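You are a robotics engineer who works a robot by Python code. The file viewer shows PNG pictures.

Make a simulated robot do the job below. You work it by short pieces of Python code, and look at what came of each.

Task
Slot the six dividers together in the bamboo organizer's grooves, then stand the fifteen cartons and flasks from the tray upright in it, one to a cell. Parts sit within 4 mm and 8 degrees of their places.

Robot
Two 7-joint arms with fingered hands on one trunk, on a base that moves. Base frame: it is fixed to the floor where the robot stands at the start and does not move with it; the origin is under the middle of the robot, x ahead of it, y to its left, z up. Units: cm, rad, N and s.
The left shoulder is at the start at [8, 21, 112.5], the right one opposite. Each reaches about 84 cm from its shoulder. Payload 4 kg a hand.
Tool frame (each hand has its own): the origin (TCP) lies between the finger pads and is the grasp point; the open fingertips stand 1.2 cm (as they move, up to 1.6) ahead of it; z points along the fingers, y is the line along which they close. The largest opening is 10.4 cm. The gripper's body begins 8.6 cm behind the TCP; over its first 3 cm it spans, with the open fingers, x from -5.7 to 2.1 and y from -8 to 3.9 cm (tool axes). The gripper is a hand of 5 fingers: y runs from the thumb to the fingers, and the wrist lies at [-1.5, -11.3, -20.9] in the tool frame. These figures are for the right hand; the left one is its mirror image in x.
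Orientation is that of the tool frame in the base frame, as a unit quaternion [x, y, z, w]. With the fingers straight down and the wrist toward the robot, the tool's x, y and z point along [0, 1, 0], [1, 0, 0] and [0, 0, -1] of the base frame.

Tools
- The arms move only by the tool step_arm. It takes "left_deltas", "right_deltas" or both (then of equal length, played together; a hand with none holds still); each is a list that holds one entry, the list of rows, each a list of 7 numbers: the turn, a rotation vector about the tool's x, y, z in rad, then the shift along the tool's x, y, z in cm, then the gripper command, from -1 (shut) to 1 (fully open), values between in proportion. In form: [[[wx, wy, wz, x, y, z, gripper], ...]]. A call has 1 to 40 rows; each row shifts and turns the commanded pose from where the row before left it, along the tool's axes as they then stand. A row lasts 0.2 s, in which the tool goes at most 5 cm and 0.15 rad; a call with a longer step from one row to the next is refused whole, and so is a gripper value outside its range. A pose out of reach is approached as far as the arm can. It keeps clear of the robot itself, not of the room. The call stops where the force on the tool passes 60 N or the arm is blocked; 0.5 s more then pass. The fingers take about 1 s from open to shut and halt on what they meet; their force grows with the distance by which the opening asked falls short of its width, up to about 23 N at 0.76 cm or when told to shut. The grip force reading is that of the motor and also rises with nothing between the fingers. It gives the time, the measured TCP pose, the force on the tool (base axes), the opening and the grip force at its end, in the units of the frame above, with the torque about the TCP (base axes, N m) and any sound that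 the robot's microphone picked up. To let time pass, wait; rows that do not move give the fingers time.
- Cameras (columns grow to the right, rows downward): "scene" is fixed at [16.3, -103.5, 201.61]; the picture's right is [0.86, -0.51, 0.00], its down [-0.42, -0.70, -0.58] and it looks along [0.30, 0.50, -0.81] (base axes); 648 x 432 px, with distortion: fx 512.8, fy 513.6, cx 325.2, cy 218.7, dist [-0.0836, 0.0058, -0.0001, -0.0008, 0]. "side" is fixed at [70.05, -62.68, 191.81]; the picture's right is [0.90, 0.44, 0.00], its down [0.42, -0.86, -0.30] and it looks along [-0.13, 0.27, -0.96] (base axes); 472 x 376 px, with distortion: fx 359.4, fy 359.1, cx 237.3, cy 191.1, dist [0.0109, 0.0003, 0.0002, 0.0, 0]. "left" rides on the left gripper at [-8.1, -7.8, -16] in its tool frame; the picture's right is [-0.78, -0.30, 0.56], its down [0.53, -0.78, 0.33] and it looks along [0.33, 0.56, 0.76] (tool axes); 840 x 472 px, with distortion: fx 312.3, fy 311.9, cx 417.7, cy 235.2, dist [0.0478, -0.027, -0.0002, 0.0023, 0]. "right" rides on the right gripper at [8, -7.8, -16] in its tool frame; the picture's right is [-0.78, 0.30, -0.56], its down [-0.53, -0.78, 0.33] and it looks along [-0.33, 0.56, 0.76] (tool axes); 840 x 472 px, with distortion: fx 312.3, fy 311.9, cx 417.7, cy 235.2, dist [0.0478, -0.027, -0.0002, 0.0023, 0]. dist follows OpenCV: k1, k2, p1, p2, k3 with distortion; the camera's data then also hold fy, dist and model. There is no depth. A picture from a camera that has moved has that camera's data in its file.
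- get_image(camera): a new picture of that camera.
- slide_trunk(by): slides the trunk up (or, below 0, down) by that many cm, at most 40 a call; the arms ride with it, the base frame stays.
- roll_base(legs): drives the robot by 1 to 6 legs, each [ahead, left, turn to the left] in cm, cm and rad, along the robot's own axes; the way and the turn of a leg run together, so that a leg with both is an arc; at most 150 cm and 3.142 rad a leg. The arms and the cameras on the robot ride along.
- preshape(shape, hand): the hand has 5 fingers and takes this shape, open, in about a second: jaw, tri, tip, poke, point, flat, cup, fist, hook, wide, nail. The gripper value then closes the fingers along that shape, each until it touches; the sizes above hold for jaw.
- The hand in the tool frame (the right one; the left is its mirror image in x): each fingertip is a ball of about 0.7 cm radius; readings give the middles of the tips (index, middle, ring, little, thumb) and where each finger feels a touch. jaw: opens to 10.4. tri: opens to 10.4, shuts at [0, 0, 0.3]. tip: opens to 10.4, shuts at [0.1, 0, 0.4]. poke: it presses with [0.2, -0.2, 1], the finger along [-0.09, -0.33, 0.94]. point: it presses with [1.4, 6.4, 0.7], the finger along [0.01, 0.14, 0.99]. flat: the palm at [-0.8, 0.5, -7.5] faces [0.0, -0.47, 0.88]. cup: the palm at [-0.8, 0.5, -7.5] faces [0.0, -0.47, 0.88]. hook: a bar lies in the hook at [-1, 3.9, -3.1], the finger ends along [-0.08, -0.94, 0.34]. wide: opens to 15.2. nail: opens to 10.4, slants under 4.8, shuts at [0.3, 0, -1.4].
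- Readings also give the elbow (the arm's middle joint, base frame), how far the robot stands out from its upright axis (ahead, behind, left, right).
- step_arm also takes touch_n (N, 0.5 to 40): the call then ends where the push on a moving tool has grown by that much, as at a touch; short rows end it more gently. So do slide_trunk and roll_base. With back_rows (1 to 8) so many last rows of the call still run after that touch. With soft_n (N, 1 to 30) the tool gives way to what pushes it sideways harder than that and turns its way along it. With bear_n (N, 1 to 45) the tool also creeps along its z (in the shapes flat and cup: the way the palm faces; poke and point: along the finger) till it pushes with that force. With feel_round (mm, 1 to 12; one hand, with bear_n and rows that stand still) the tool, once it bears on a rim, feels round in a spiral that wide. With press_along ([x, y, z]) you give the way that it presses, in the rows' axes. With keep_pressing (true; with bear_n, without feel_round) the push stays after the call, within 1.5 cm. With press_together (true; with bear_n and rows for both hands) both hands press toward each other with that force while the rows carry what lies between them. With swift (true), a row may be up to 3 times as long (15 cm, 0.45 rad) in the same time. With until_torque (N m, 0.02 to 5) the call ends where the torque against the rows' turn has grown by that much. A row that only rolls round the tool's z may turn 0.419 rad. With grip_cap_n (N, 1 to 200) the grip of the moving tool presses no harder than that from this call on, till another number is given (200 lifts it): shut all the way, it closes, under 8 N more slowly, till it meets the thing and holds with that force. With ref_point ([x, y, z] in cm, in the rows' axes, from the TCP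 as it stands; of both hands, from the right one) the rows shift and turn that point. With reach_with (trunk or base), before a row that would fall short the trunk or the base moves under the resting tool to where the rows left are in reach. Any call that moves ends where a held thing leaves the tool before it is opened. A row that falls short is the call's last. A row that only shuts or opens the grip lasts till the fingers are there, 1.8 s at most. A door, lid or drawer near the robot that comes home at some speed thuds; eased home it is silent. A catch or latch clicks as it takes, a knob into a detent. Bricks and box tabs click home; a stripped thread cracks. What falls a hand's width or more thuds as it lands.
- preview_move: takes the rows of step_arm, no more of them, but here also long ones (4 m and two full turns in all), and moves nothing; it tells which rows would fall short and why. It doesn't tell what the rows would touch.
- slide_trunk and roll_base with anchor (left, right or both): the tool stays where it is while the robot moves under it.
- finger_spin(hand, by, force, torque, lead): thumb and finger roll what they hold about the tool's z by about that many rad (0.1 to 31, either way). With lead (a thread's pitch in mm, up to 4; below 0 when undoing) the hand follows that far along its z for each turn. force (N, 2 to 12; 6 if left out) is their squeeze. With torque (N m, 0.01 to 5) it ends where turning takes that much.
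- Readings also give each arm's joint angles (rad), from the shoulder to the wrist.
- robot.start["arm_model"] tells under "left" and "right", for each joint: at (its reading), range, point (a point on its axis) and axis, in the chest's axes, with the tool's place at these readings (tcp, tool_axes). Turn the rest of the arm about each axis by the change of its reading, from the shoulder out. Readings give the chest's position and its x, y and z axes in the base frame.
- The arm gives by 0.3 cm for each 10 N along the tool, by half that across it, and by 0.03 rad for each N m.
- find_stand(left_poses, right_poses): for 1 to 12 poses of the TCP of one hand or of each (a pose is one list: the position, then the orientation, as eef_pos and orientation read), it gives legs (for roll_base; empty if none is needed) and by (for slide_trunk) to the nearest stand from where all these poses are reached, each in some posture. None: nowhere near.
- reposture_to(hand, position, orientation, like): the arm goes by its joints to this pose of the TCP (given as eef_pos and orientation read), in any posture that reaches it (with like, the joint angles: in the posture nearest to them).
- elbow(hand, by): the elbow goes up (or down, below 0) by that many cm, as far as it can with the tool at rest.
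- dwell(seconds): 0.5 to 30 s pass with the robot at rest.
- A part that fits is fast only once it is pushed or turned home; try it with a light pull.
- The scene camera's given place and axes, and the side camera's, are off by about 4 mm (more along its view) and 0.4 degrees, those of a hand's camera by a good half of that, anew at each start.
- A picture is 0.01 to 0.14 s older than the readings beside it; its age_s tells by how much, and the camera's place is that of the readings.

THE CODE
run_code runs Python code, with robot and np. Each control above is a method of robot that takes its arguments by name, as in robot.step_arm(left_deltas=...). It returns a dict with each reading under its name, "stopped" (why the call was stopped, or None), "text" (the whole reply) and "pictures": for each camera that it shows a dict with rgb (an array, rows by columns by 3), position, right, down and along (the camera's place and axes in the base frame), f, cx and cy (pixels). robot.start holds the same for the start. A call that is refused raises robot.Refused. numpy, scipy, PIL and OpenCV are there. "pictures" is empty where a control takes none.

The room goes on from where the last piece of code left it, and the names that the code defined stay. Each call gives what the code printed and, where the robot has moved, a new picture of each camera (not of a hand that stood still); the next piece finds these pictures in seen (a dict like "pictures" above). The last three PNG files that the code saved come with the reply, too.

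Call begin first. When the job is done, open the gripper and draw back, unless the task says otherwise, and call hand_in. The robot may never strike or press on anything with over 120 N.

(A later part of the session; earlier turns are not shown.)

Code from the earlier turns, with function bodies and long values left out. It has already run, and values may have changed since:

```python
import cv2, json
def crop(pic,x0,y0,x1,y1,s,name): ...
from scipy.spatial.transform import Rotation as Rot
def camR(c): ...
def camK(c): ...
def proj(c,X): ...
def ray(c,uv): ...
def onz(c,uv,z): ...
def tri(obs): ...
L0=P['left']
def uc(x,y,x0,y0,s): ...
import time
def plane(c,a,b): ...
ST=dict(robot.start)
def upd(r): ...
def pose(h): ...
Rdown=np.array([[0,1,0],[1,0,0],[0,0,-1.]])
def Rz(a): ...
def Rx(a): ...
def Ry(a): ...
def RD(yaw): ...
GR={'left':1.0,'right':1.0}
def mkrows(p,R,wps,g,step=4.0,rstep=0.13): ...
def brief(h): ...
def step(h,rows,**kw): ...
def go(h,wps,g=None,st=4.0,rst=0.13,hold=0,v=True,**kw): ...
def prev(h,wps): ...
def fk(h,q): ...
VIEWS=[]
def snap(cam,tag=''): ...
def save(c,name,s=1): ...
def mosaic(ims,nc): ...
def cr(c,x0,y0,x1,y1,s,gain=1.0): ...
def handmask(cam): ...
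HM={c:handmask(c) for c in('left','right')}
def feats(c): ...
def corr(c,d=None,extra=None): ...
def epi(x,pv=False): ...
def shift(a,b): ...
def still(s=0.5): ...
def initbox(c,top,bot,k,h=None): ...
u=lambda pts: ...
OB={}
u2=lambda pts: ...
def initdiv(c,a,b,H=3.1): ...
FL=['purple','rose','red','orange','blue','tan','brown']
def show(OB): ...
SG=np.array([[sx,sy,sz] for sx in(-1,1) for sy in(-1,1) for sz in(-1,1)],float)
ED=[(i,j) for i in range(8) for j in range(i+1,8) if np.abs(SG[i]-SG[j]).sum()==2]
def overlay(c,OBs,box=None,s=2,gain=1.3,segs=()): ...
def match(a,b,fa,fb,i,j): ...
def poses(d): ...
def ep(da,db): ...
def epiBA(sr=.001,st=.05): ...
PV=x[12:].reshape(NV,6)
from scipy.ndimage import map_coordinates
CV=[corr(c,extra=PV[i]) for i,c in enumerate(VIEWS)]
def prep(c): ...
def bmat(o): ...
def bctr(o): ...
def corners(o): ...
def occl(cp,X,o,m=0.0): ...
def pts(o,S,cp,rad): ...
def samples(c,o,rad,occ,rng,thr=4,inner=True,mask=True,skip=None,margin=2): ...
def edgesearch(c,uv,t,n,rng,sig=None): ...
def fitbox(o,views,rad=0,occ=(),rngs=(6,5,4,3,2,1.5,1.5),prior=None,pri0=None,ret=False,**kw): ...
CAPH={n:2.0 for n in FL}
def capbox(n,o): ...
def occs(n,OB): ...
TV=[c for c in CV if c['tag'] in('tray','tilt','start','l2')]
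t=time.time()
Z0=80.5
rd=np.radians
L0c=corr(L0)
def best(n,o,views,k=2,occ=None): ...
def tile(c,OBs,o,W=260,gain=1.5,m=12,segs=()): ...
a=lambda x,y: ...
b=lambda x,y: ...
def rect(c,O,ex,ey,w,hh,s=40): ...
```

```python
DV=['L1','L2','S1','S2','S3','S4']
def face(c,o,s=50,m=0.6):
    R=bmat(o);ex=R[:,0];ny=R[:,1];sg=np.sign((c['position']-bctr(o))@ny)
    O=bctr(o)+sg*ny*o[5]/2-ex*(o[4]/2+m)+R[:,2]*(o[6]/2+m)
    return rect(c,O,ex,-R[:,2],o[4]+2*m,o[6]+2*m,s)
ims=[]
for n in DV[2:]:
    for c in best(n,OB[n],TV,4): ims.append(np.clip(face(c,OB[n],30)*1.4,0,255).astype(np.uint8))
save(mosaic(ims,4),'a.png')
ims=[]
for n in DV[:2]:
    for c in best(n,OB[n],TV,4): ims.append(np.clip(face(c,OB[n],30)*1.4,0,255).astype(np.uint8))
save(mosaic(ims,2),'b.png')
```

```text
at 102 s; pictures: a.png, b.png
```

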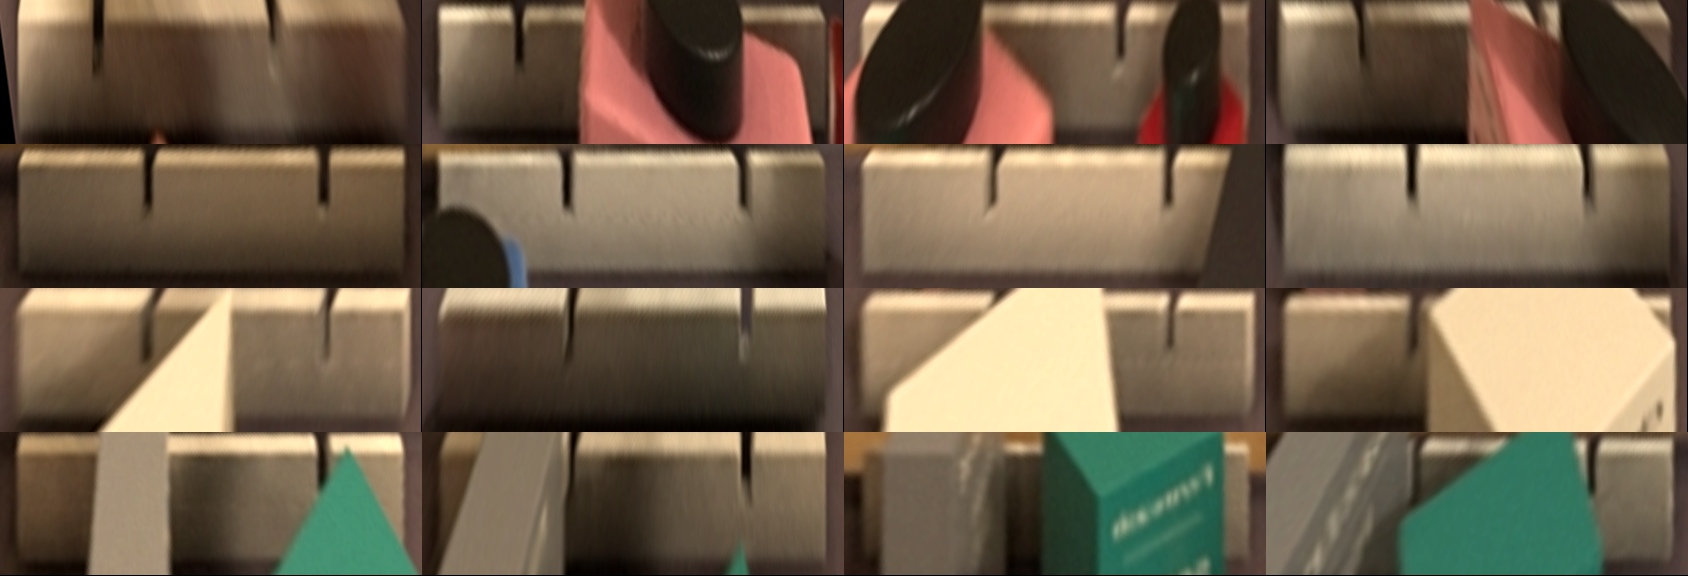

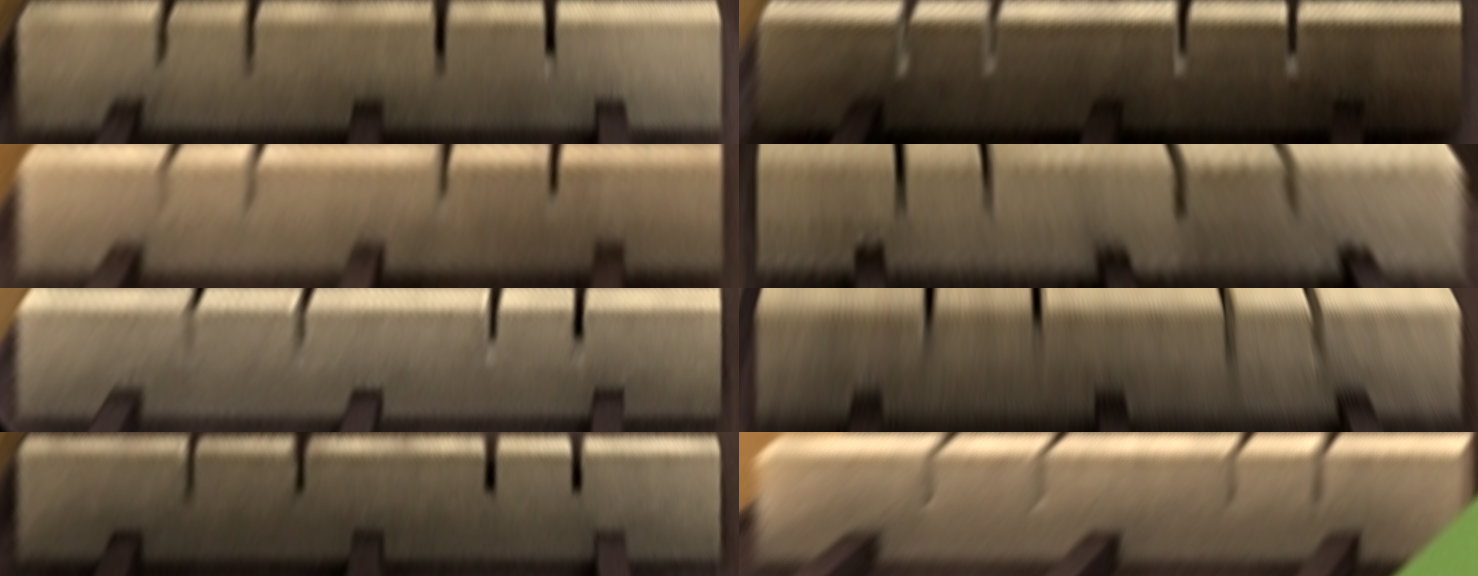

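```python
MOUNT={}
for cam in('left','right'):
    A=[c for c in VIEWS if c['cam']==cam]
    MOUNT[cam]=(np.mean([c['tR'].T@(c['position']-c['tp']) for c in A],0),Rot.from_matrix([c['tR'].T@camR(c).T for c in A]).mean().as_matrix())
def toolfromcam(c):
    t,M=MOUNT[c['cam']];R=camR(c).T@M.T;return c['position']-R@t,R
RHO=Rx(90)@Rdown;LHO=Rx(-90)@Rdown
prev('left',[((58,8,110),LHO),((58,-6,108),LHO)])
r=go('left',[((58,8,110),LHO)])
print(np.array(ST['left_joint angles']),ST['left_elbow'])
r=go('right',[((55,-20,110),RD(0))])
r=go('left',[((60,-8,106),LHO)])
print(np.array(ST['left_joint angles']),ST['left_elbow'])
```

```text
every row is in reach
left fingertips at the last pose, as now bent (base frame): [[64.0, -6.4, 108.6], [64.1, -6.5, 106.9], [64.2, -6.1, 105.2], [63.9, -4.2, 103.7], [52.3, -6.3, 108.0]]
left p=[ 58.1    7.84 110.  ] z=[ 0.002 -1.    -0.   ] y=[ 1.     0.002 -0.002] F=[-0.4 -0.1  0.4] w=10.38 gf=0.1 stop=None err [-0.1   0.16  0.  ]
[ 1.398  0.239 -0.922  1.841  1.681 -1.347  0.417] [21.54, 18.48, 94.9]
right p=[ 55.06 -20.11 109.83] z=[-0.    -0.003 -1.   ] y=[ 1.    -0.006  0.   ] F=[ 0.5  0.  -0.3] w=10.39 gf=0.2 stop=None err [-0.06  0.11  0.17]
left p=[ 60.07  -7.79 106.06] z=[ 0.002 -1.    -0.   ] y=[ 1.     0.002 -0.002] F=[0.5 0.1 0.2] w=10.38 gf=0.0 stop=None err [-0.07 -0.21 -0.06]
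[ 1.168 -0.002 -1.147  1.859  1.368 -0.972  0.347] [20.35, 12.48, 94.1]
at 109 s; pictures: scene, right, left, side
```

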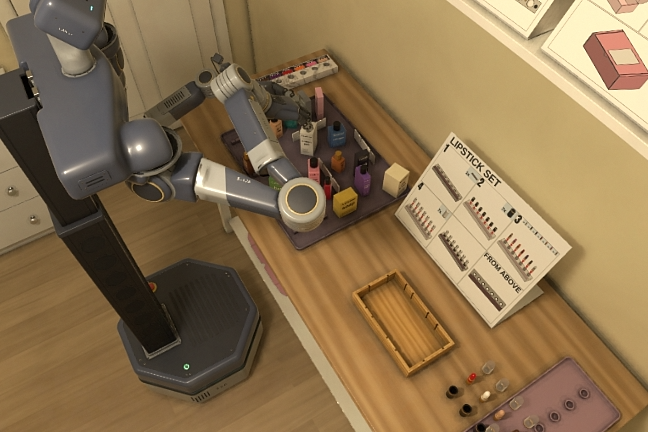

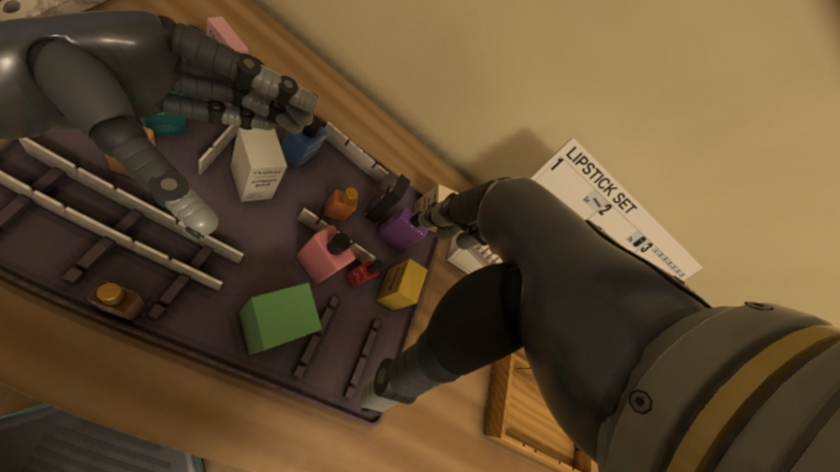

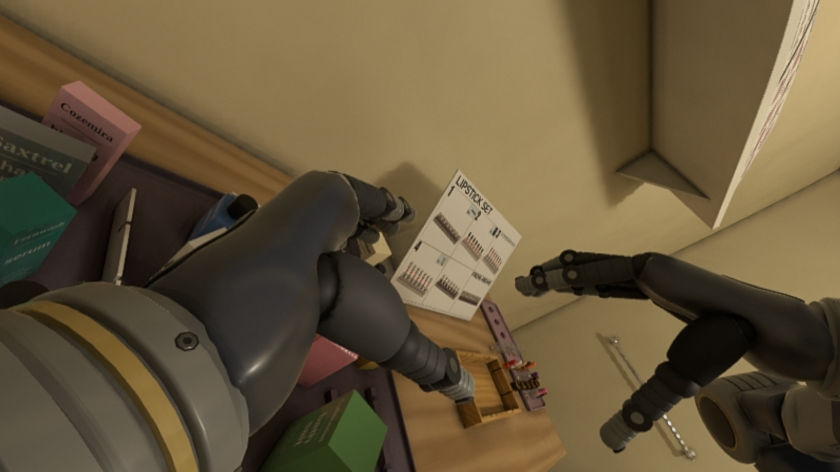

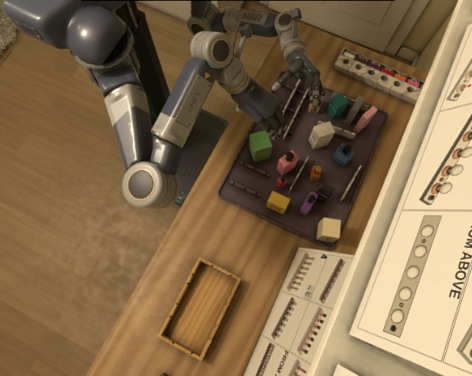

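```python
def grip(h,g,n=1,**kw):
    GR[h]=g;return step(h,[[0,0,0,0,0,0,g]]*n,**kw)
def pic(cam):
    c=dict(robot.get_image(camera=cam)['pictures'][cam]);c['cam']=cam
    c2=corr(c)
    if cam in MOUNT: c2['tp'],c2['tR']=toolfromcam(c)
    return c2
PROF=[]
def gridim(im,s,ox,oy):
    im=im.copy()
    for k in range(-20,21):
        col=(0,255,0) if k==0 else (90,160,160)
        if k%2==0:
            cv2.line(im,(int((k+ox)*s),0),(int((k+ox)*s),im.shape[0]),col,1);cv2.line(im,(0,int((k+oy)*s)),(im.shape[1],int((k+oy)*s)),col,1)
    return im
for sh in('jaw','tri','tip'):
    upd(robot.preshape(shape=sh,hand='right'))
    for g in (0.2,-0.3,-0.7,-1):
        grip('right',g,2);cl=pic('left');crr=pic('right')
        print(sh,g,ST['right_gripper_width'],ST['right_fingertips'])
        PROF.append((sh,g,cl,crr,np.array(ST['right_fingertips'])))
    grip('right',1)
ims=[]
for sh,g,cl,crr,ft in PROF:
    p,R=crr['tp'],crr['tR']
    ims.append(gridim(np.clip(rect(cl,p+R@[0.3,-9,-14],R[:,1],R[:,2],16,17,24)*1.7,0,255).astype(np.uint8),24,9,14))
save(mosaic(ims,4),'a.png')
```

```text
jaw 0.2 6.35 [[0.64, 3.82, 0.38], [-1.09, 3.76, 0.32], [-2.68, 3.92, 0.03], [-4.21, 4.11, -1.26], [0.0, -3.91, 0.29]]
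jaw -0.3 3.48 [[0.54, 2.57, 0.41], [-1.1, 2.52, 0.47], [-2.67, 2.62, 0.0], [-4.29, 2.76, -1.18], [0.01, -2.61, 0.3]]
jaw -0.7 1.66 [[0.56, 1.14, 0.34], [-1.09, 1.38, 0.33], [-2.82, 1.6, 0.03], [-4.32, 1.64, -1.22], [0.1, -0.8, -0.01]]
jaw -1 0.01 [[0.71, 0.44, 0.42], [-0.97, 0.23, 0.34], [-2.69, 0.36, 0.08], [-4.18, 0.63, -1.19], [-0.18, -0.1, 0.15]]
tri 0.2 6.32 [[0.81, 3.81, 0.41], [-0.89, 3.79, 0.44], [-2.55, -0.68, -5.47], [-3.73, -0.77, -6.1], [0.01, -3.8, 0.28]]
tri -0.3 3.63 [[0.83, 2.44, 0.39], [-0.88, 2.53, 0.41], [-2.55, -0.68, -5.47], [-3.62, -0.72, -6.17], [0.09, -2.59, 0.3]]
tri -0.7 1.39 [[0.94, 1.36, 0.4], [-0.89, 1.45, 0.49], [-2.55, -0.68, -5.47], [-3.63, -0.86, -6.13], [0.0, -1.56, 0.32]]
tri -1 0.01 [[0.52, 0.4, 0.42], [-1.02, 0.3, 0.2], [-2.52, -0.74, -5.87], [-3.63, -0.82, -6.52], [-0.16, -0.25, 0.09]]
tip 0.2 6.32 [[0.04, 3.84, 0.36], [-0.83, -0.28, -4.77], [-2.49, -0.68, -5.5], [-3.56, -0.79, -6.17], [-0.06, -3.9, 0.29]]
tip -0.3 3.47 [[-0.02, 2.4, 0.44], [-0.83, -0.28, -4.77], [-2.53, -0.68, -5.5], [-3.56, -0.79, -6.17], [-0.08, -2.64, 0.32]]
tip -0.7 1.47 [[0.05, 1.53, 0.38], [-0.92, -0.39, -4.76], [-2.53, -0.68, -5.5], [-3.56, -0.79, -6.17], [-0.04, -1.56, 0.29]]
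tip -1 0.02 [[0.18, 0.48, 0.33], [-0.9, -0.36, -5.11], [-2.53, -0.71, -5.9], [-3.57, -0.85, -6.65], [-0.23, -0.32, 0.17]]
at 144 s; pictures: scene, right, side, a.png
```

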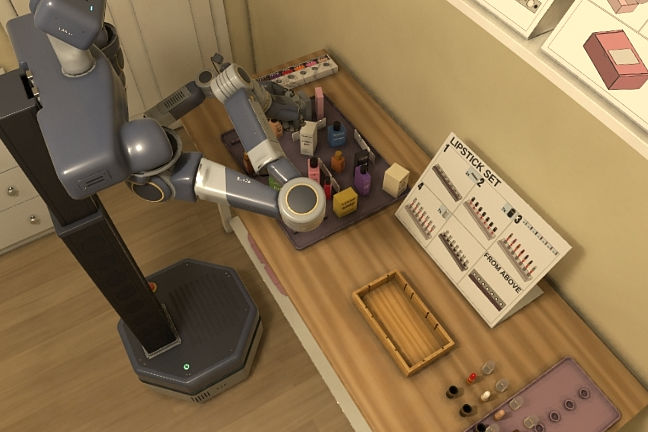

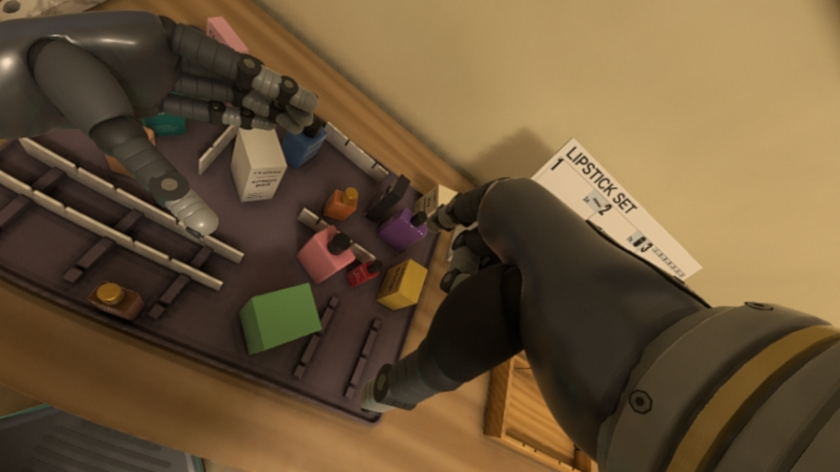

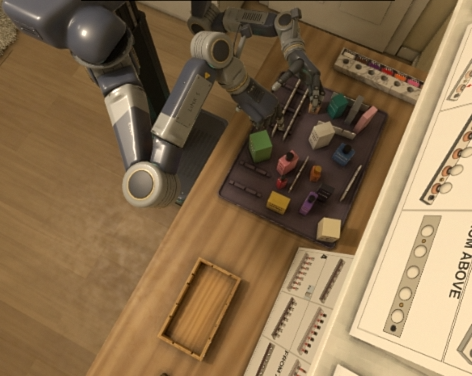

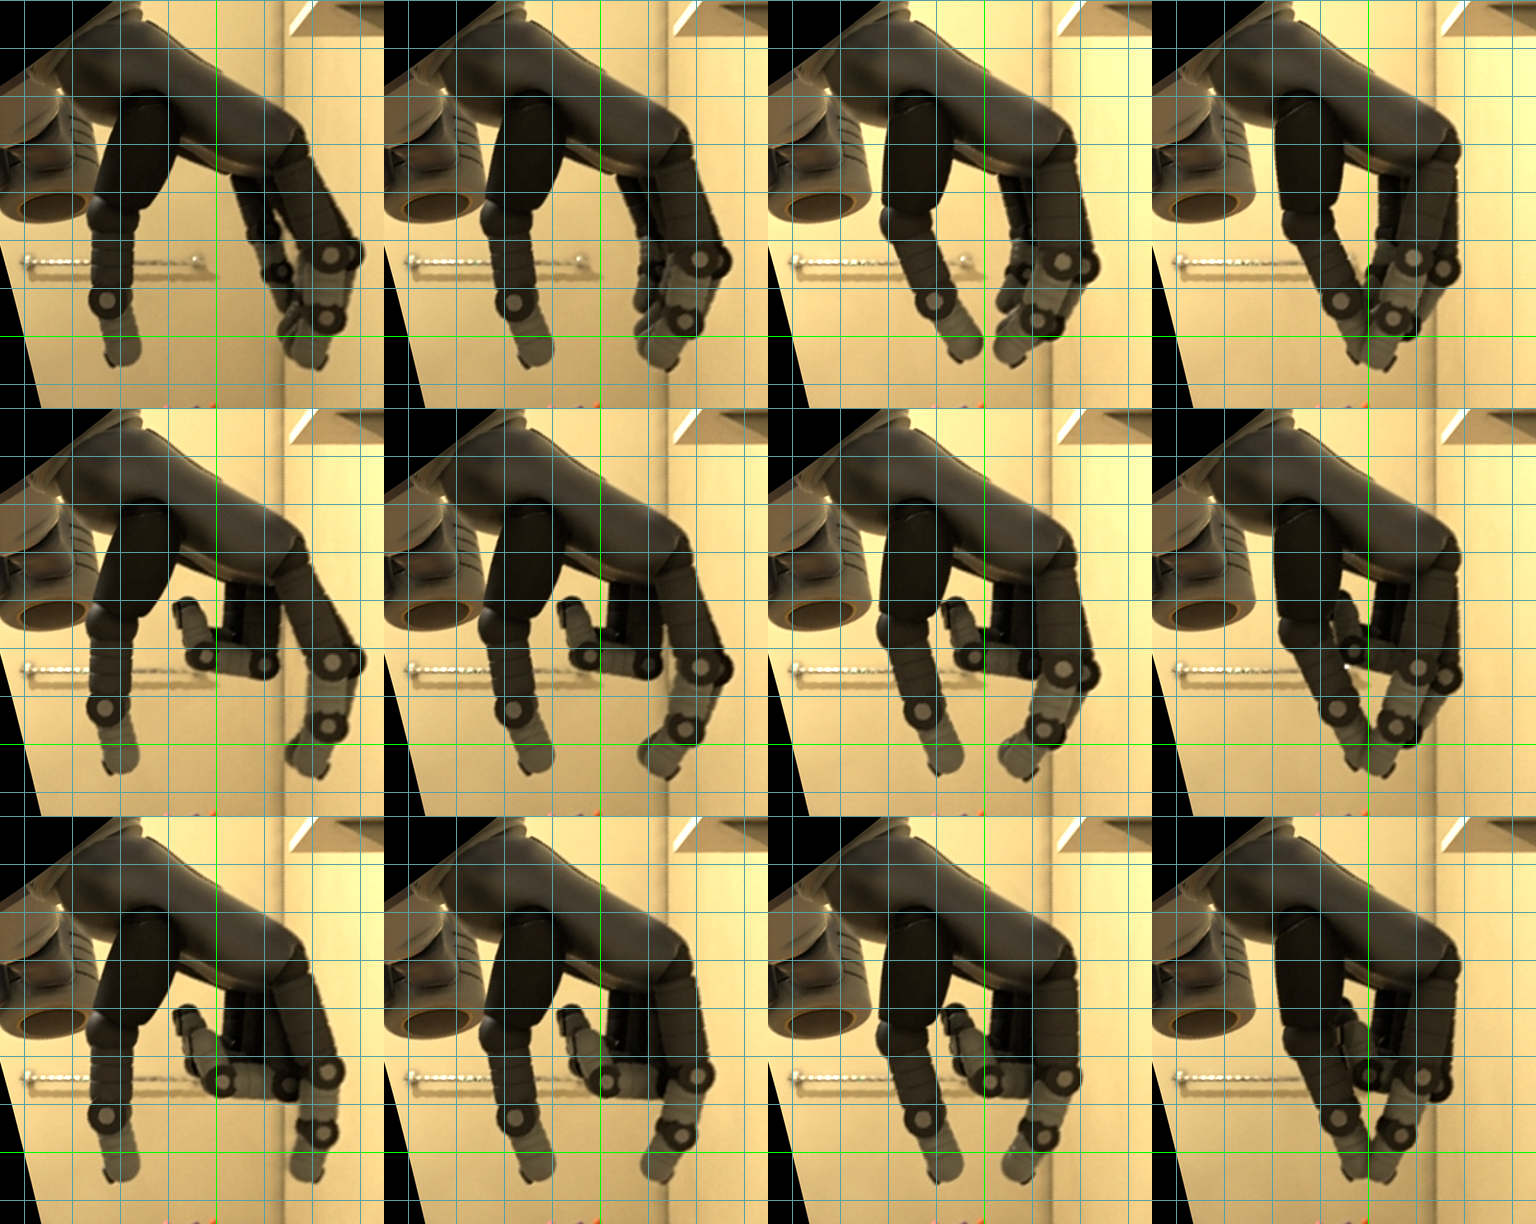

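```python
def hand_s(h,w,shape='tri'):
    a=w/2+0.75
    ch=[[(0,-a,.3,.78),(.2,-a-1.0,-1.4,.85),(.8,-(3.3+.16*w),-4.8,1.1),(1.0,-2.9,-9.5,1.5)]]
    if shape=='tri':
        ch+=[[(.85,a,.42,.78),(1.0,a+1.05-.04*w,-.7,.8),(1.2,2.85+.34*w,-3.2,.9),(1.5,2.9,-8,1.0)],
             [(-.88,a,.45,.78),(-.85,a+1.25-.06*w,-.6,.8),(-.8,3.55+.3*w,-3.0,.9),(-.6,3,-8,1.0)]]
    else:
        ch+=[[(0,a,.42,.78),(.3,a+.95-.06*w,-.7,.8),(.7,2.85+.3*w,-3.2,.9),(1.5,2.9,-8,1.0)],
             [(-.85,-.3,-4.8,.78),(-.85,.3,-2.9,.8),(-.8,3.1,-2.8,.9),(-.6,3,-8,1.0)]]
    ch+=[[(-2.55,-.7,-5.5,.78),(-2.6,-.4,-3.6,.8),(-2.6,2.1,-3.3,.85),(-2.7,2.6,-8,1.0)],
         [(-3.7,-.8,-6.1,.75),(-4,-.5,-4.5,.8),(-4.4,1.4,-4.3,.85),(-4.8,2,-8.5,1.0)]]
    for x in(.3,-1.7,-3.8): ch.append([(x,2,-8.6,1.9),(x,-4,-12,2.2)])
    ch.append([(-1.5,-6,-14,3.8),(-1.5,-11.3,-20.9,5)]);ch.append([(8,-7.8,-16.5,2.5),(6,-9,-18,2.5)])
    S=[]
    for c in ch:
        c=np.array(c,float)
        for i in range(len(c)-1):
            n=int(np.linalg.norm(c[i+1,:3]-c[i,:3])/(0.5*c[i,3]))+2;S.append(np.linspace(c[i],c[i+1],n))
    S=np.vstack(S)
    if h=='left': S[:,0]*=-1
    return S
def sdbox(X,o):
    q=np.abs((X-bctr(o))@bmat(o))-o[4:7]/2
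    return np.linalg.norm(np.maximum(q,0),axis=1)+np.minimum(q.max(1),0)
# caps: fit radius and height from the top circle
def fitcap(n,o,views):
    best_=None;th=np.linspace(0,2*np.pi,36,endpoint=False);cs=np.c_[np.cos(th),np.sin(th),0*th]
    vs=best(n,np.r_[o[:6],o[6]+2.5],views,10);R_=np.arange(.6,1.5,.04);H_=np.arange(.8,2.8,.06);sc=np.zeros((len(R_),len(H_)))
    for c in vs:
        im=prep(c);v=c['position']-bctr(o);far=(cs@v)<0.3*np.linalg.norm(v[:2])
        G=np.sqrt((cv2.Sobel(im,cv2.CV_32F,1,0)**2+cv2.Sobel(im,cv2.CV_32F,0,1)**2).sum(2))
        X=np.array([o[0],o[1],o[2]+o[6]])+R_[:,None,None,None]*cs[far]+H_[None,:,None,None]*np.array([0,0,1.])
        q=proj(c,X.reshape(-1,3));sc+=np.sqrt(map_coordinates(G,q[:,::-1].T,order=1)).reshape(len(R_),len(H_),-1).mean(2)
    i,j=np.unravel_index(sc.argmax(),sc.shape);return R_[i],H_[j]
CAP={n:fitcap(n,OB[n],TV) for n in FL};print(CAP)
def capbox(n,o): return np.array([o[0],o[1],o[2]+o[6],o[3],2*CAP[n][0],2*CAP[n][0],CAP[n][1]])
def sdobj(X,n,o):
    d=sdbox(X,o)
    if n in CAP:
        q=np.c_[np.hypot(X[:,0]-o[0],X[:,1]-o[1])-CAP[n][0],np.abs(X[:,2]-(o[2]+o[6]+CAP[n][1]/2))-CAP[n][1]/2]
        d=np.minimum(d,np.linalg.norm(np.maximum(q,0),axis=1)+np.minimum(q.max(1),0))
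    return d
def clear(h,p,R,w,OBs,skip=(),shape='tri',up=(0,1.5,3,4.5,6),top=3):
    S=hand_s(h,w,shape);X=np.vstack([p+S[:,:3]@R.T+[0,0,u_] for u_ in up]);r=np.tile(S[:,3],len(up))
    d=sorted((round(float((sdobj(X,n,o)-r).min()),2),n) for n,o in OBs.items() if n not in skip and np.hypot(o[0]-p[0],o[1]-p[1])<30)
    return d[:top]
save(mosaic([tile(c,{n:OB[n],'c':capbox(n,OB[n])},np.r_[OB[n][:6],OB[n][6]+2],W=220) for n in FL for c in best(n,np.r_[OB[n][:6],OB[n][6]+2.5],TV,1)],7),'a.png')
for n in DV:
    o=OB[n];ex=bmat(o)[:,0]
    for h in('left','right'):
        for fl in(0,180):
            yaw=(np.degrees(o[3])-90+fl+180)%360-180
            rs=[(clear(h,bctr(o)+ex*s+[0,0,1.3],RD(yaw),1.2,OB,(n,)),s) for s in (np.arange(-5.2,5.3,.65) if n[0]=='S' else np.arange(-1.5,1.6,.5))]
            b_=max(rs,key=lambda r:r[0][0][0]);print(n,h,round(yaw),'s',round(b_[1],1),b_[0])
```

```text
{'purple': (np.float64(0.9200000000000003), np.float64(2.0600000000000014)), 'rose': (np.float64(1.1600000000000006), np.float64(2.120000000000001)), 'red': (np.float64(0.7600000000000001), np.float64(2.360000000000001)), 'orange': (np.float64(0.9600000000000003), np.float64(2.120000000000001)), 'blue': (np.float64(1.1600000000000006), np.float64(2.000000000000001)), 'tan': (np.float64(1.1600000000000006), np.float64(2.0600000000000014)), 'brown': (np.float64(0.8000000000000002), np.float64(1.940000000000001))}
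L1 left -180 s -1.5 [(0.88, 'L2'), (2.68, 'brown'), (2.82, 'tan')]
L1 left 0 s -1.5 [(0.37, 'L2'), (2.5, 'tan'), (3.63, 'brown')]
L1 right -180 s -1.5 [(0.88, 'L2'), (3.15, 'brown'), (3.24, 'tan')]
L1 right 0 s -1.5 [(0.37, 'L2'), (2.93, 'tan'), (3.79, 'brown')]
L2 left -180 s 1.0 [(0.38, 'L1'), (1.22, 'tan'), (4.15, 'brown')]
L2 left 0 s 1.5 [(0.74, 'tan'), (0.89, 'L1'), (3.87, 'S3')]
L2 right -180 s -1.0 [(0.37, 'L1'), (0.59, 'tan'), (4.93, 'S3')]
L2 right 0 s 1.5 [(0.89, 'L1'), (1.32, 'tan'), (3.92, 'S3')]
S1 left 176 s 2.6 [(-0.64, 'red'), (-0.38, 'rose'), (1.97, 'orange')]
S1 left -4 s 2.6 [(0.06, 'rose'), (0.2, 'red'), (1.39, 'orange')]
S1 right 176 s -5.2 [(0.19, 'rose'), (0.28, 'orange'), (0.73, 'white')]
S1 right -4 s 3.9 [(-0.1, 'rose'), (0.01, 'red'), (1.19, 'purple')]
S2 left 174 s 0.0 [(2.6, 'black'), (2.72, 'blue'), (5.54, 'orange')]
S2 left -6 s 1.3 [(3.59, 'blue'), (4.04, 'black'), (5.61, 'orange')]
S2 right 174 s 2.0 [(2.89, 'blue'), (3.24, 'black'), (5.33, 'orange')]
S2 right -6 s 0.7 [(3.37, 'black'), (3.7, 'blue'), (6.28, 'orange')]
S3 left 93 s -0.6 [(0.37, 'grey'), (0.7, 'white'), (0.85, 'teal')]
S3 left -87 s -1.3 [(0.57, 'grey'), (0.84, 'white'), (1.35, 'blue')]
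S3 right 93 s -0.6 [(-0.18, 'grey'), (-0.05, 'pinkbox'), (0.3, 'white')]
S3 right -87 s -1.9 [(-0.14, 'grey'), (-0.12, 'white'), (1.16, 'pinkbox')]
S4 left 90 s 1.3 [(0.22, 'teal'), (0.47, 'grey'), (5.0, 'tan')]
S4 left -90 s -5.2 [(-0.4, 'grey'), (-0.26, 'pinkbox'), (3.97, 'teal')]
S4 right 90 s 5.2 [(0.05, 'teal'), (1.93, 'grey'), (2.42, 'tan')]
S4 right -90 s 0.7 [(-0.48, 'teal'), (-0.43, 'grey'), (4.45, 'tan')]
at 144 s; pictures: a.png
```

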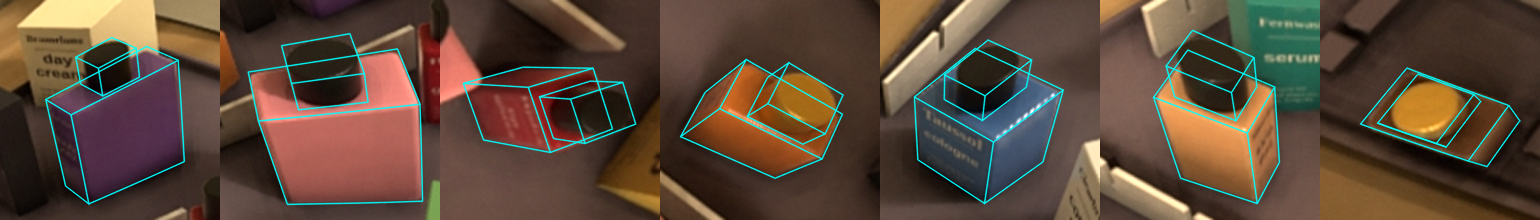

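```python
def cur(h):
    c=pic(h);p,R=pose(h)
    return 0.8*c['tp']+0.2*p,c['tR']
def go(h,wps,g=None,st=4.0,rst=0.13,hold=0,v=True,**kw):
    if g is not None: GR[h]=g
    p,R=cur(h)
    rows=mkrows(p,R,wps,GR[h],st,rst)+[[0,0,0,0,0,0,GR[h]]]*hold
    while rows:
        r=step(h,rows[:40],**kw);rows=rows[40:]
        if r['stopped']: break
    if v or r['stopped']:
        p,R=cur(h);Rt=[w[1] for w in wps if w[1] is not None]
        print(f"{h} p={p.round(2)} err={(np.array(wps[-1][0])-p).round(2)}",'rerr',np.degrees(Rot.from_matrix(Rt[-1]@R.T).as_rotvec()).round(2) if Rt else '',f"F={ST[h+'_contact_force']} w={ST[h+'_gripper_width']} gf={ST[h+'_grip_force']} elb={ST[h+'_elbow']} stop={r['stopped']}")
    return r
def fine(h,p,R,tol=0.08,n=2,v=True):
    for k in range(n+1):
        still();pc,Rc=cur(h);e=np.array(p)-pc;er=np.degrees(Rot.from_matrix(R@Rc.T).as_rotvec())
        if (np.abs(e).max()<tol and np.abs(er).max()<0.2) or k==n: break
        r=go(h,[(p,R)],v=False,hold=1)
        if r['stopped']: break
    if v: print('fine',h,pc.round(2),'err',e.round(2),er.round(2))
def gw(w): return float(np.clip(w/5.2-1,-1,1))
go('right',[((52,-28,110),RD(0))])
go('left',[((56,10,112),LHO),((48,26,114),RD(0))])
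upd(robot.preshape(shape='tri',hand='right'))
o=OB['L1'];Rg=RD(np.degrees(o[3])+90);pg=bctr(o)+[0,0,1.2]
go('right',[((56,-10,104),RD(0)),(pg+[0,0,12],Rg)],g=gw(1.3))
go('right',[(pg+[0,0,3],Rg)],st=2);fine('right',pg+[0,0,3],Rg)
print(ST['right_fingertips'],ST['right_gripper_width'])
c=pic('right');save(overlay(c,OB,(200,120,620,472),2.5),'a.png')
```

```text
right p=[ 52.04 -27.75 110.07] err=[-0.04 -0.25 -0.07] rerr [-0.08  0.02 -0.31] F=[0.0, -0.2, 0.3] w=9.14 gf=0.0 elb=[34.31, -56.58, 120.26] stop=None
left p=[ 48.    26.27 114.21] err=[-0.   -0.27 -0.21] rerr [-0.09  0.07  0.2 ] F=[-0.5, -0.4, -0.4] w=10.38 gf=0.0 elb=[20.39, 40.37, 113.44] stop=None
right p=[56.5   2.   95.34] err=[-0.14  0.05  0.16] rerr [ 0.11 -0.   -0.12] F=[-0.2, -0.3, 0.0] w=1.4 gf=0.0 elb=[51.3, -29.17, 117.01] stop=None
right p=[56.26  2.23 86.55] err=[ 0.1  -0.19 -0.05] rerr [-0.13  0.04 -0.23] F=[1.0, 0.5, -0.8] w=1.41 gf=0.0 elb=[50.04, -28.84, 113.1] stop=None
fine right [56.4   1.97 86.39] err [-0.05  0.07  0.12] [ 0.12 -0.28 -0.09]
[[0.79, 1.33, 0.41], [-0.91, 1.24, 0.42], [-2.43, -0.7, -5.48], [-3.75, -0.77, -6.15], [0.0, -1.53, 0.35]] 1.41
at 160 s; pictures: scene, right, left, side, a.png
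```

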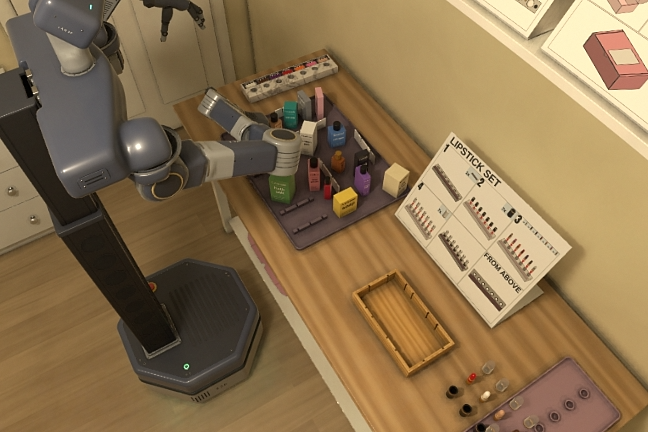

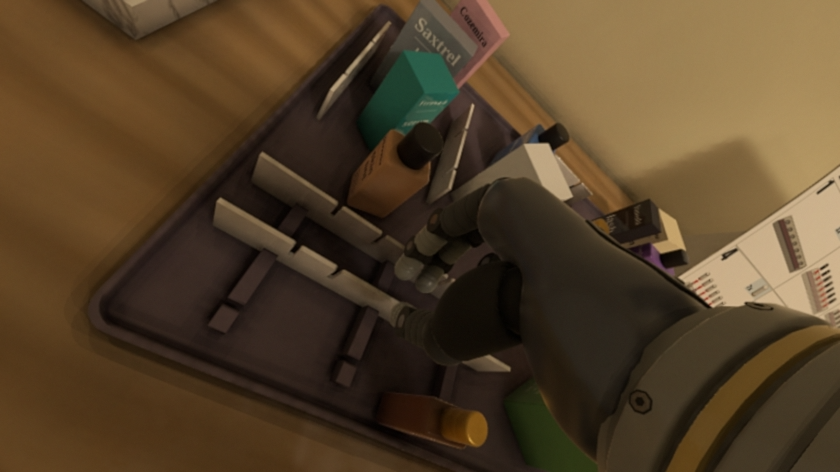

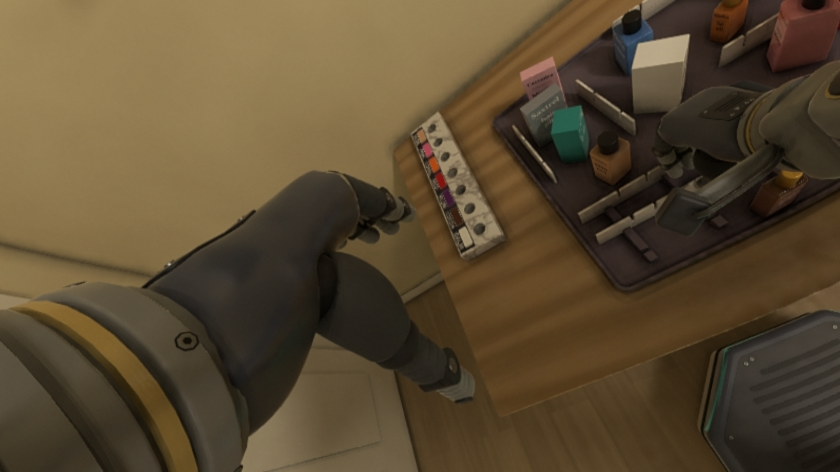

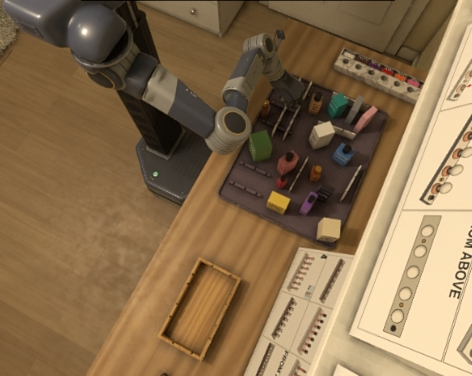

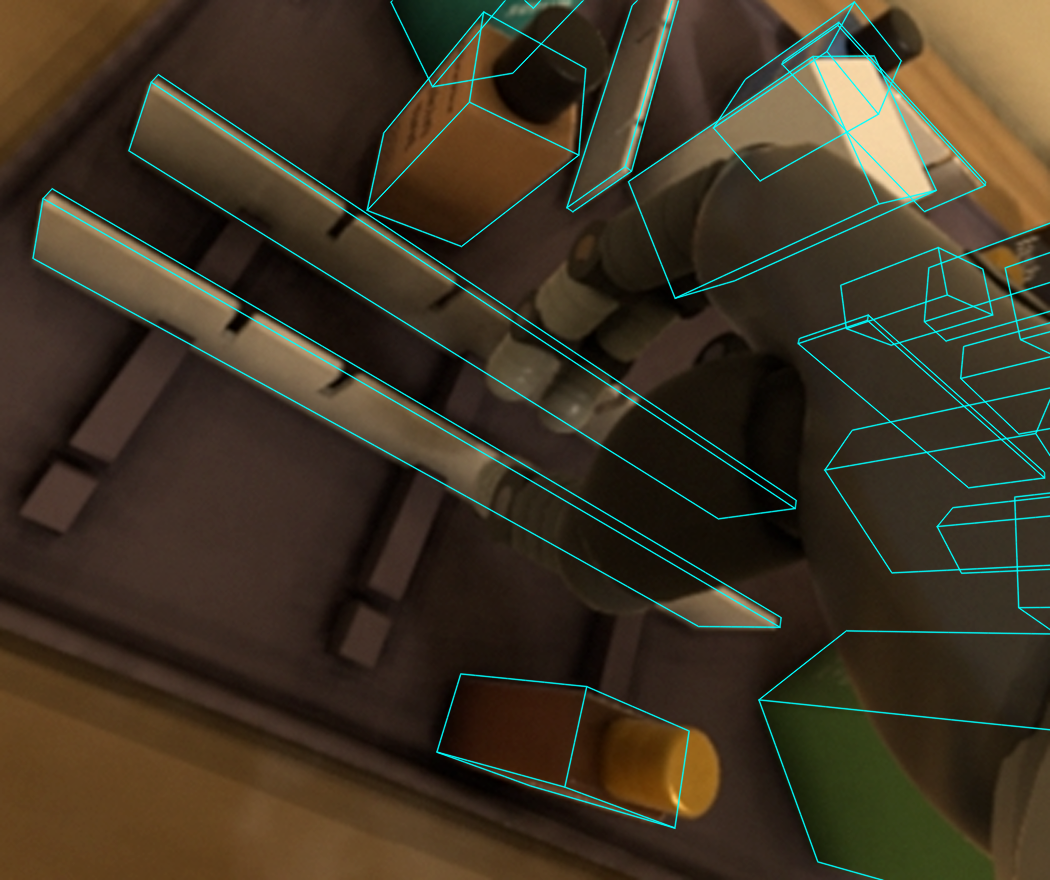

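```python
r=go('right',[(pg,Rg)],st=0.6,touch_n=4);fine('right',pg,Rg,n=1)
r=grip('right',-1,3);print(r['text'])
c0=pic('right')
r=go('right',[(pg+[0,0,2],Rg)],st=0.5,touch_n=6)
print(ST['right_fingertips'])
c=pic('right');save(mosaic([overlay(c0,{'L1':OB['L1']},(180,150,560,450),2.2),cr(c,180,150,560,450,2.2,1.3)],2),'a.png')
```

```text
right p=[56.35  2.01 83.62] err=[ 0.01  0.04 -0.11] rerr [ 0.04  0.34 -0.11] F=[0.4, 0.3, 0.4] w=1.41 gf=0.0 elb=[49.72, -28.27, 111.81] stop=None
fine right [56.45  2.16 83.56] err [-0.1  -0.11 -0.05] [-0.02  0.37 -0.1 ]
time_s: 164.7
left_eef_pos: [48.12, 26.29, 114.17]
left_orientation: [0.708, 0.706, 0.0, 0.0]
left_contact_force: [0.1, 0.1, 0.2]
left_mean force: [0.02, 0.1, -0.07]
left_torque: [0.02, 0.01, 0.01]
left_gripper_width: 10.38
left_grip_force: 0.0
left_shape: jaw
left_fingertips: [[-0.56, 5.77, 0.3], [1.12, 5.88, 0.4], [2.78, 6.05, -0.03], [4.29, 5.69, -1.89], [-0.01, -5.88, 0.19]]
left_joint angles: [1.599, 1.251, -0.766, 2.21, 1.456, -1.82, 0.389]
left_elbow: [20.24, 40.63, 113.56]
right_eef_pos: [56.44, 2.11, 83.58]
right_orientation: [0.706, 0.708, 0.002, 0.003]
right_contact_force: [1.1, -0.2, -0.4]
right_mean force: [0.08, -0.06, 0.04]
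right_torque: [-0.01, -0.05, -0.02]
right_gripper_width: 0.01
right_grip_force: 23.5
right_shape: tri
right_fingertips: [[0.96, 0.59, 0.41], [-0.51, 0.54, 0.39], [-2.49, -0.69, -6.02], [-3.56, -0.79, -6.7], [0.09, -0.55, 0.18]]
right_touch: [[0.98, 0.07, 0.39], [-0.58, 0.09, 0.29], -, -, [0.08, -0.19, 0.33]]
right_joint angles: [-0.115, 1.126, -1.82, 1.445, 0.483, -1.41, 1.82]
right_elbow: [49.28, -28.19, 111.58]
right joints allow a turn about the tool's z of: [1.92, -1.222]
trunk travel left (down, up): [-61.8, 22.2]
robot x, y, heading: [14.1, -8.26, 0.0]
stands out: [46.9, 27.0, 55.8, 28.0]
chest position: [14.37, -8.12, 124.38]
chest axes: [[1.0, -0.004, -0.002], [0.004, 1.0, -0.0014], [0.002, 0.0014, 1.0]]
right p=[56.26  1.92 85.56] err=[ 0.1   0.13 -0.06] rerr [ 0.11 -0.41  0.24] F=[-0.3, 0.1, -0.5] w=0.01 gf=22.4 elb=[49.96, -28.49, 112.55] stop=None
[[0.93, 0.62, 0.22], [-1.11, 0.56, 0.35], [-2.61, -0.48, -6.51], [-3.76, -0.63, -7.05], [0.04, -0.62, 0.13]]
at 166 s; pictures: scene, right, side, a.png
```

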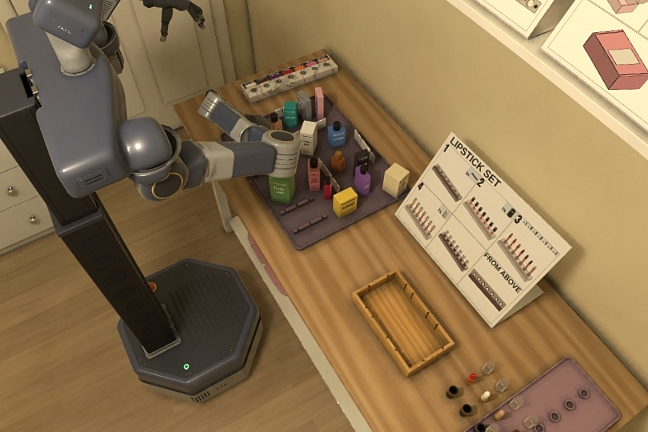

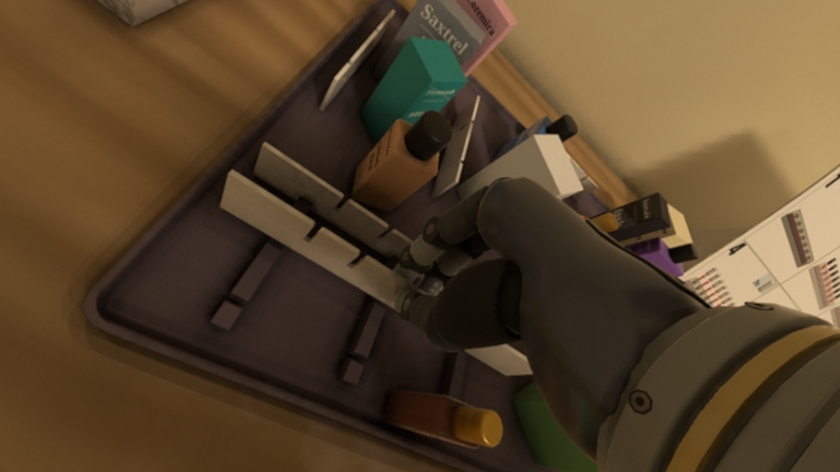

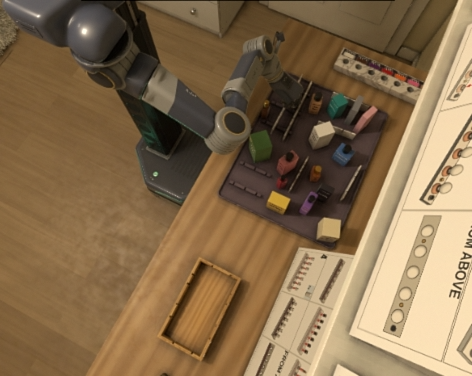

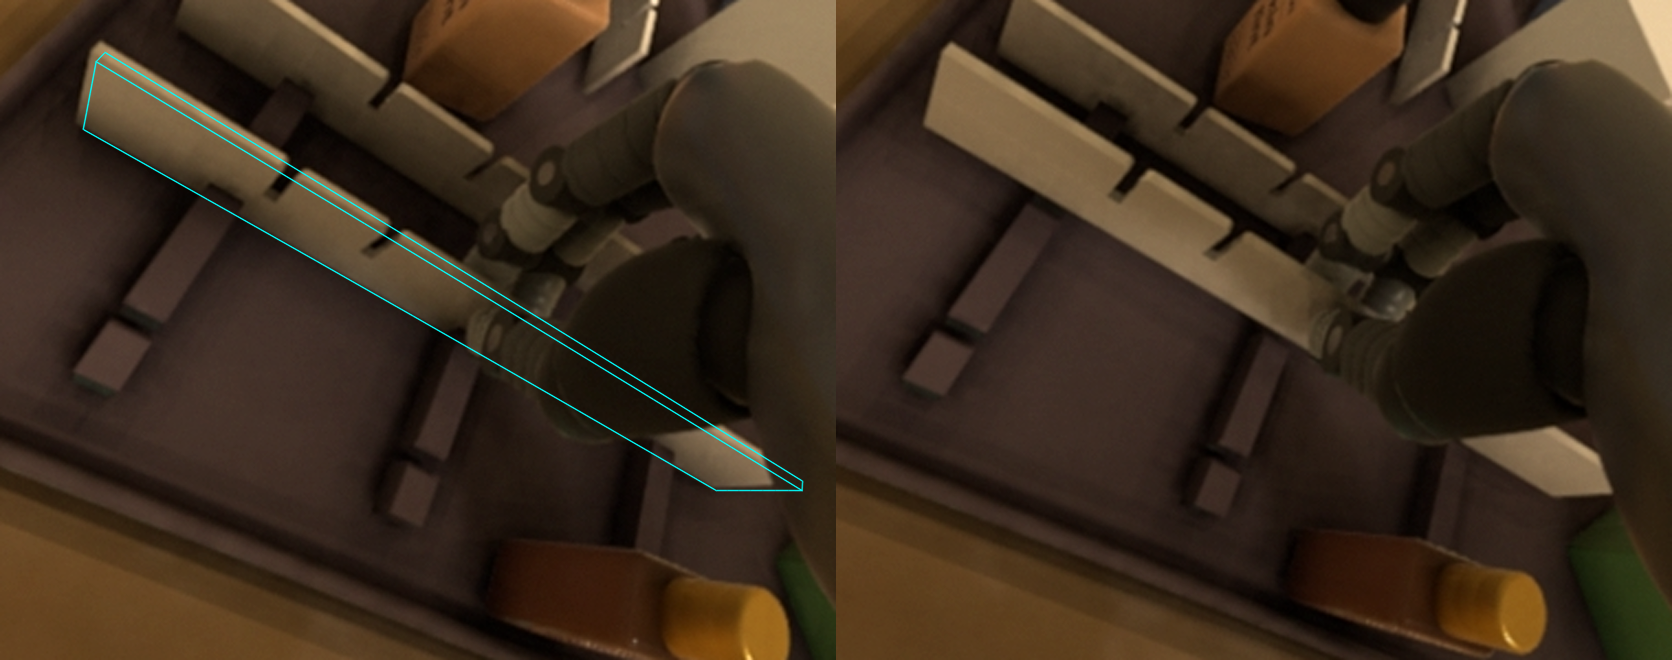

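```python
r=go('right',[(pg+[0,0,14],Rg),((56,-12,102),RD(0))],st=2.5)
print(ST['right_fingertips'],ST.get('right_touch'))
r=go('left',[((48,14,106),RD(-35))])
still(1);print(ST['right_fingertips'],ST.get('right_touch'))
cR=pic('right');cL=pic('left')
def fromT(ctr,R,dims):
    yaw=np.arctan2(R[1,0],R[0,0]);rv=Rot.from_matrix(Rz(np.degrees(yaw)).T@R).as_rotvec()
    for k in range(5):
        yaw+=rv[2];rv=Rot.from_matrix(Rz(np.degrees(yaw)).T@R).as_rotvec()
    return np.array([ctr[0],ctr[1],ctr[2]-dims[2]/2,yaw,*dims,rv[0],rv[1]])
def inhand(o,p,R): return R.T@(bctr(o)-p),R.T@bmat(o),o[4:7].copy()
def world(ih,p,R): return fromT(p+R@ih[0],R@ih[1],ih[2])
IH=inhand(OB['L1'],pg,Rg);ow=world(IH,cR['tp'],cR['tR'])
save(mosaic([overlay(cR,{'d':ow},(180,150,560,450),2.2),tile(cL,{'d':ow},ow,W=660)],2),'a.png')
```

```text
right p=[ 55.92 -12.   101.88] err=[ 0.08 -0.    0.12] rerr [-0.01 -0.16 -0.36] F=[-0.2, -1.0, -0.2] w=0.01 gf=22.8 elb=[48.69, -43.45, 119.98] stop=None
[[0.98, 0.49, 0.21], [-1.11, 0.56, 0.35], [-2.61, -0.48, -6.51], [-3.75, -0.63, -7.07], [-0.05, -0.71, 0.18]] [[0.95, 0.14, 0.31], [-1.06, 0.13, 0.35], None, None, [0.03, -0.21, 0.25]]
left p=[ 47.96  13.97 106.21] err=[ 0.04  0.03 -0.21] rerr [-0.31 -0.25  0.12] F=[0.6, 0.7, -0.4] w=10.38 gf=0.0 elb=[23.69, 36.93, 106.46] stop=None
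[[0.88, 0.54, 0.31], [-1.11, 0.56, 0.35], [-2.61, -0.48, -6.51], [-3.75, -0.63, -7.07], [-0.13, -0.73, 0.22]] [[0.86, 0.17, 0.35], [-1.18, 0.08, 0.31], None, None, [-0.13, -0.13, 0.34]]
at 171 s; pictures: scene, right, left, side, a.png
```

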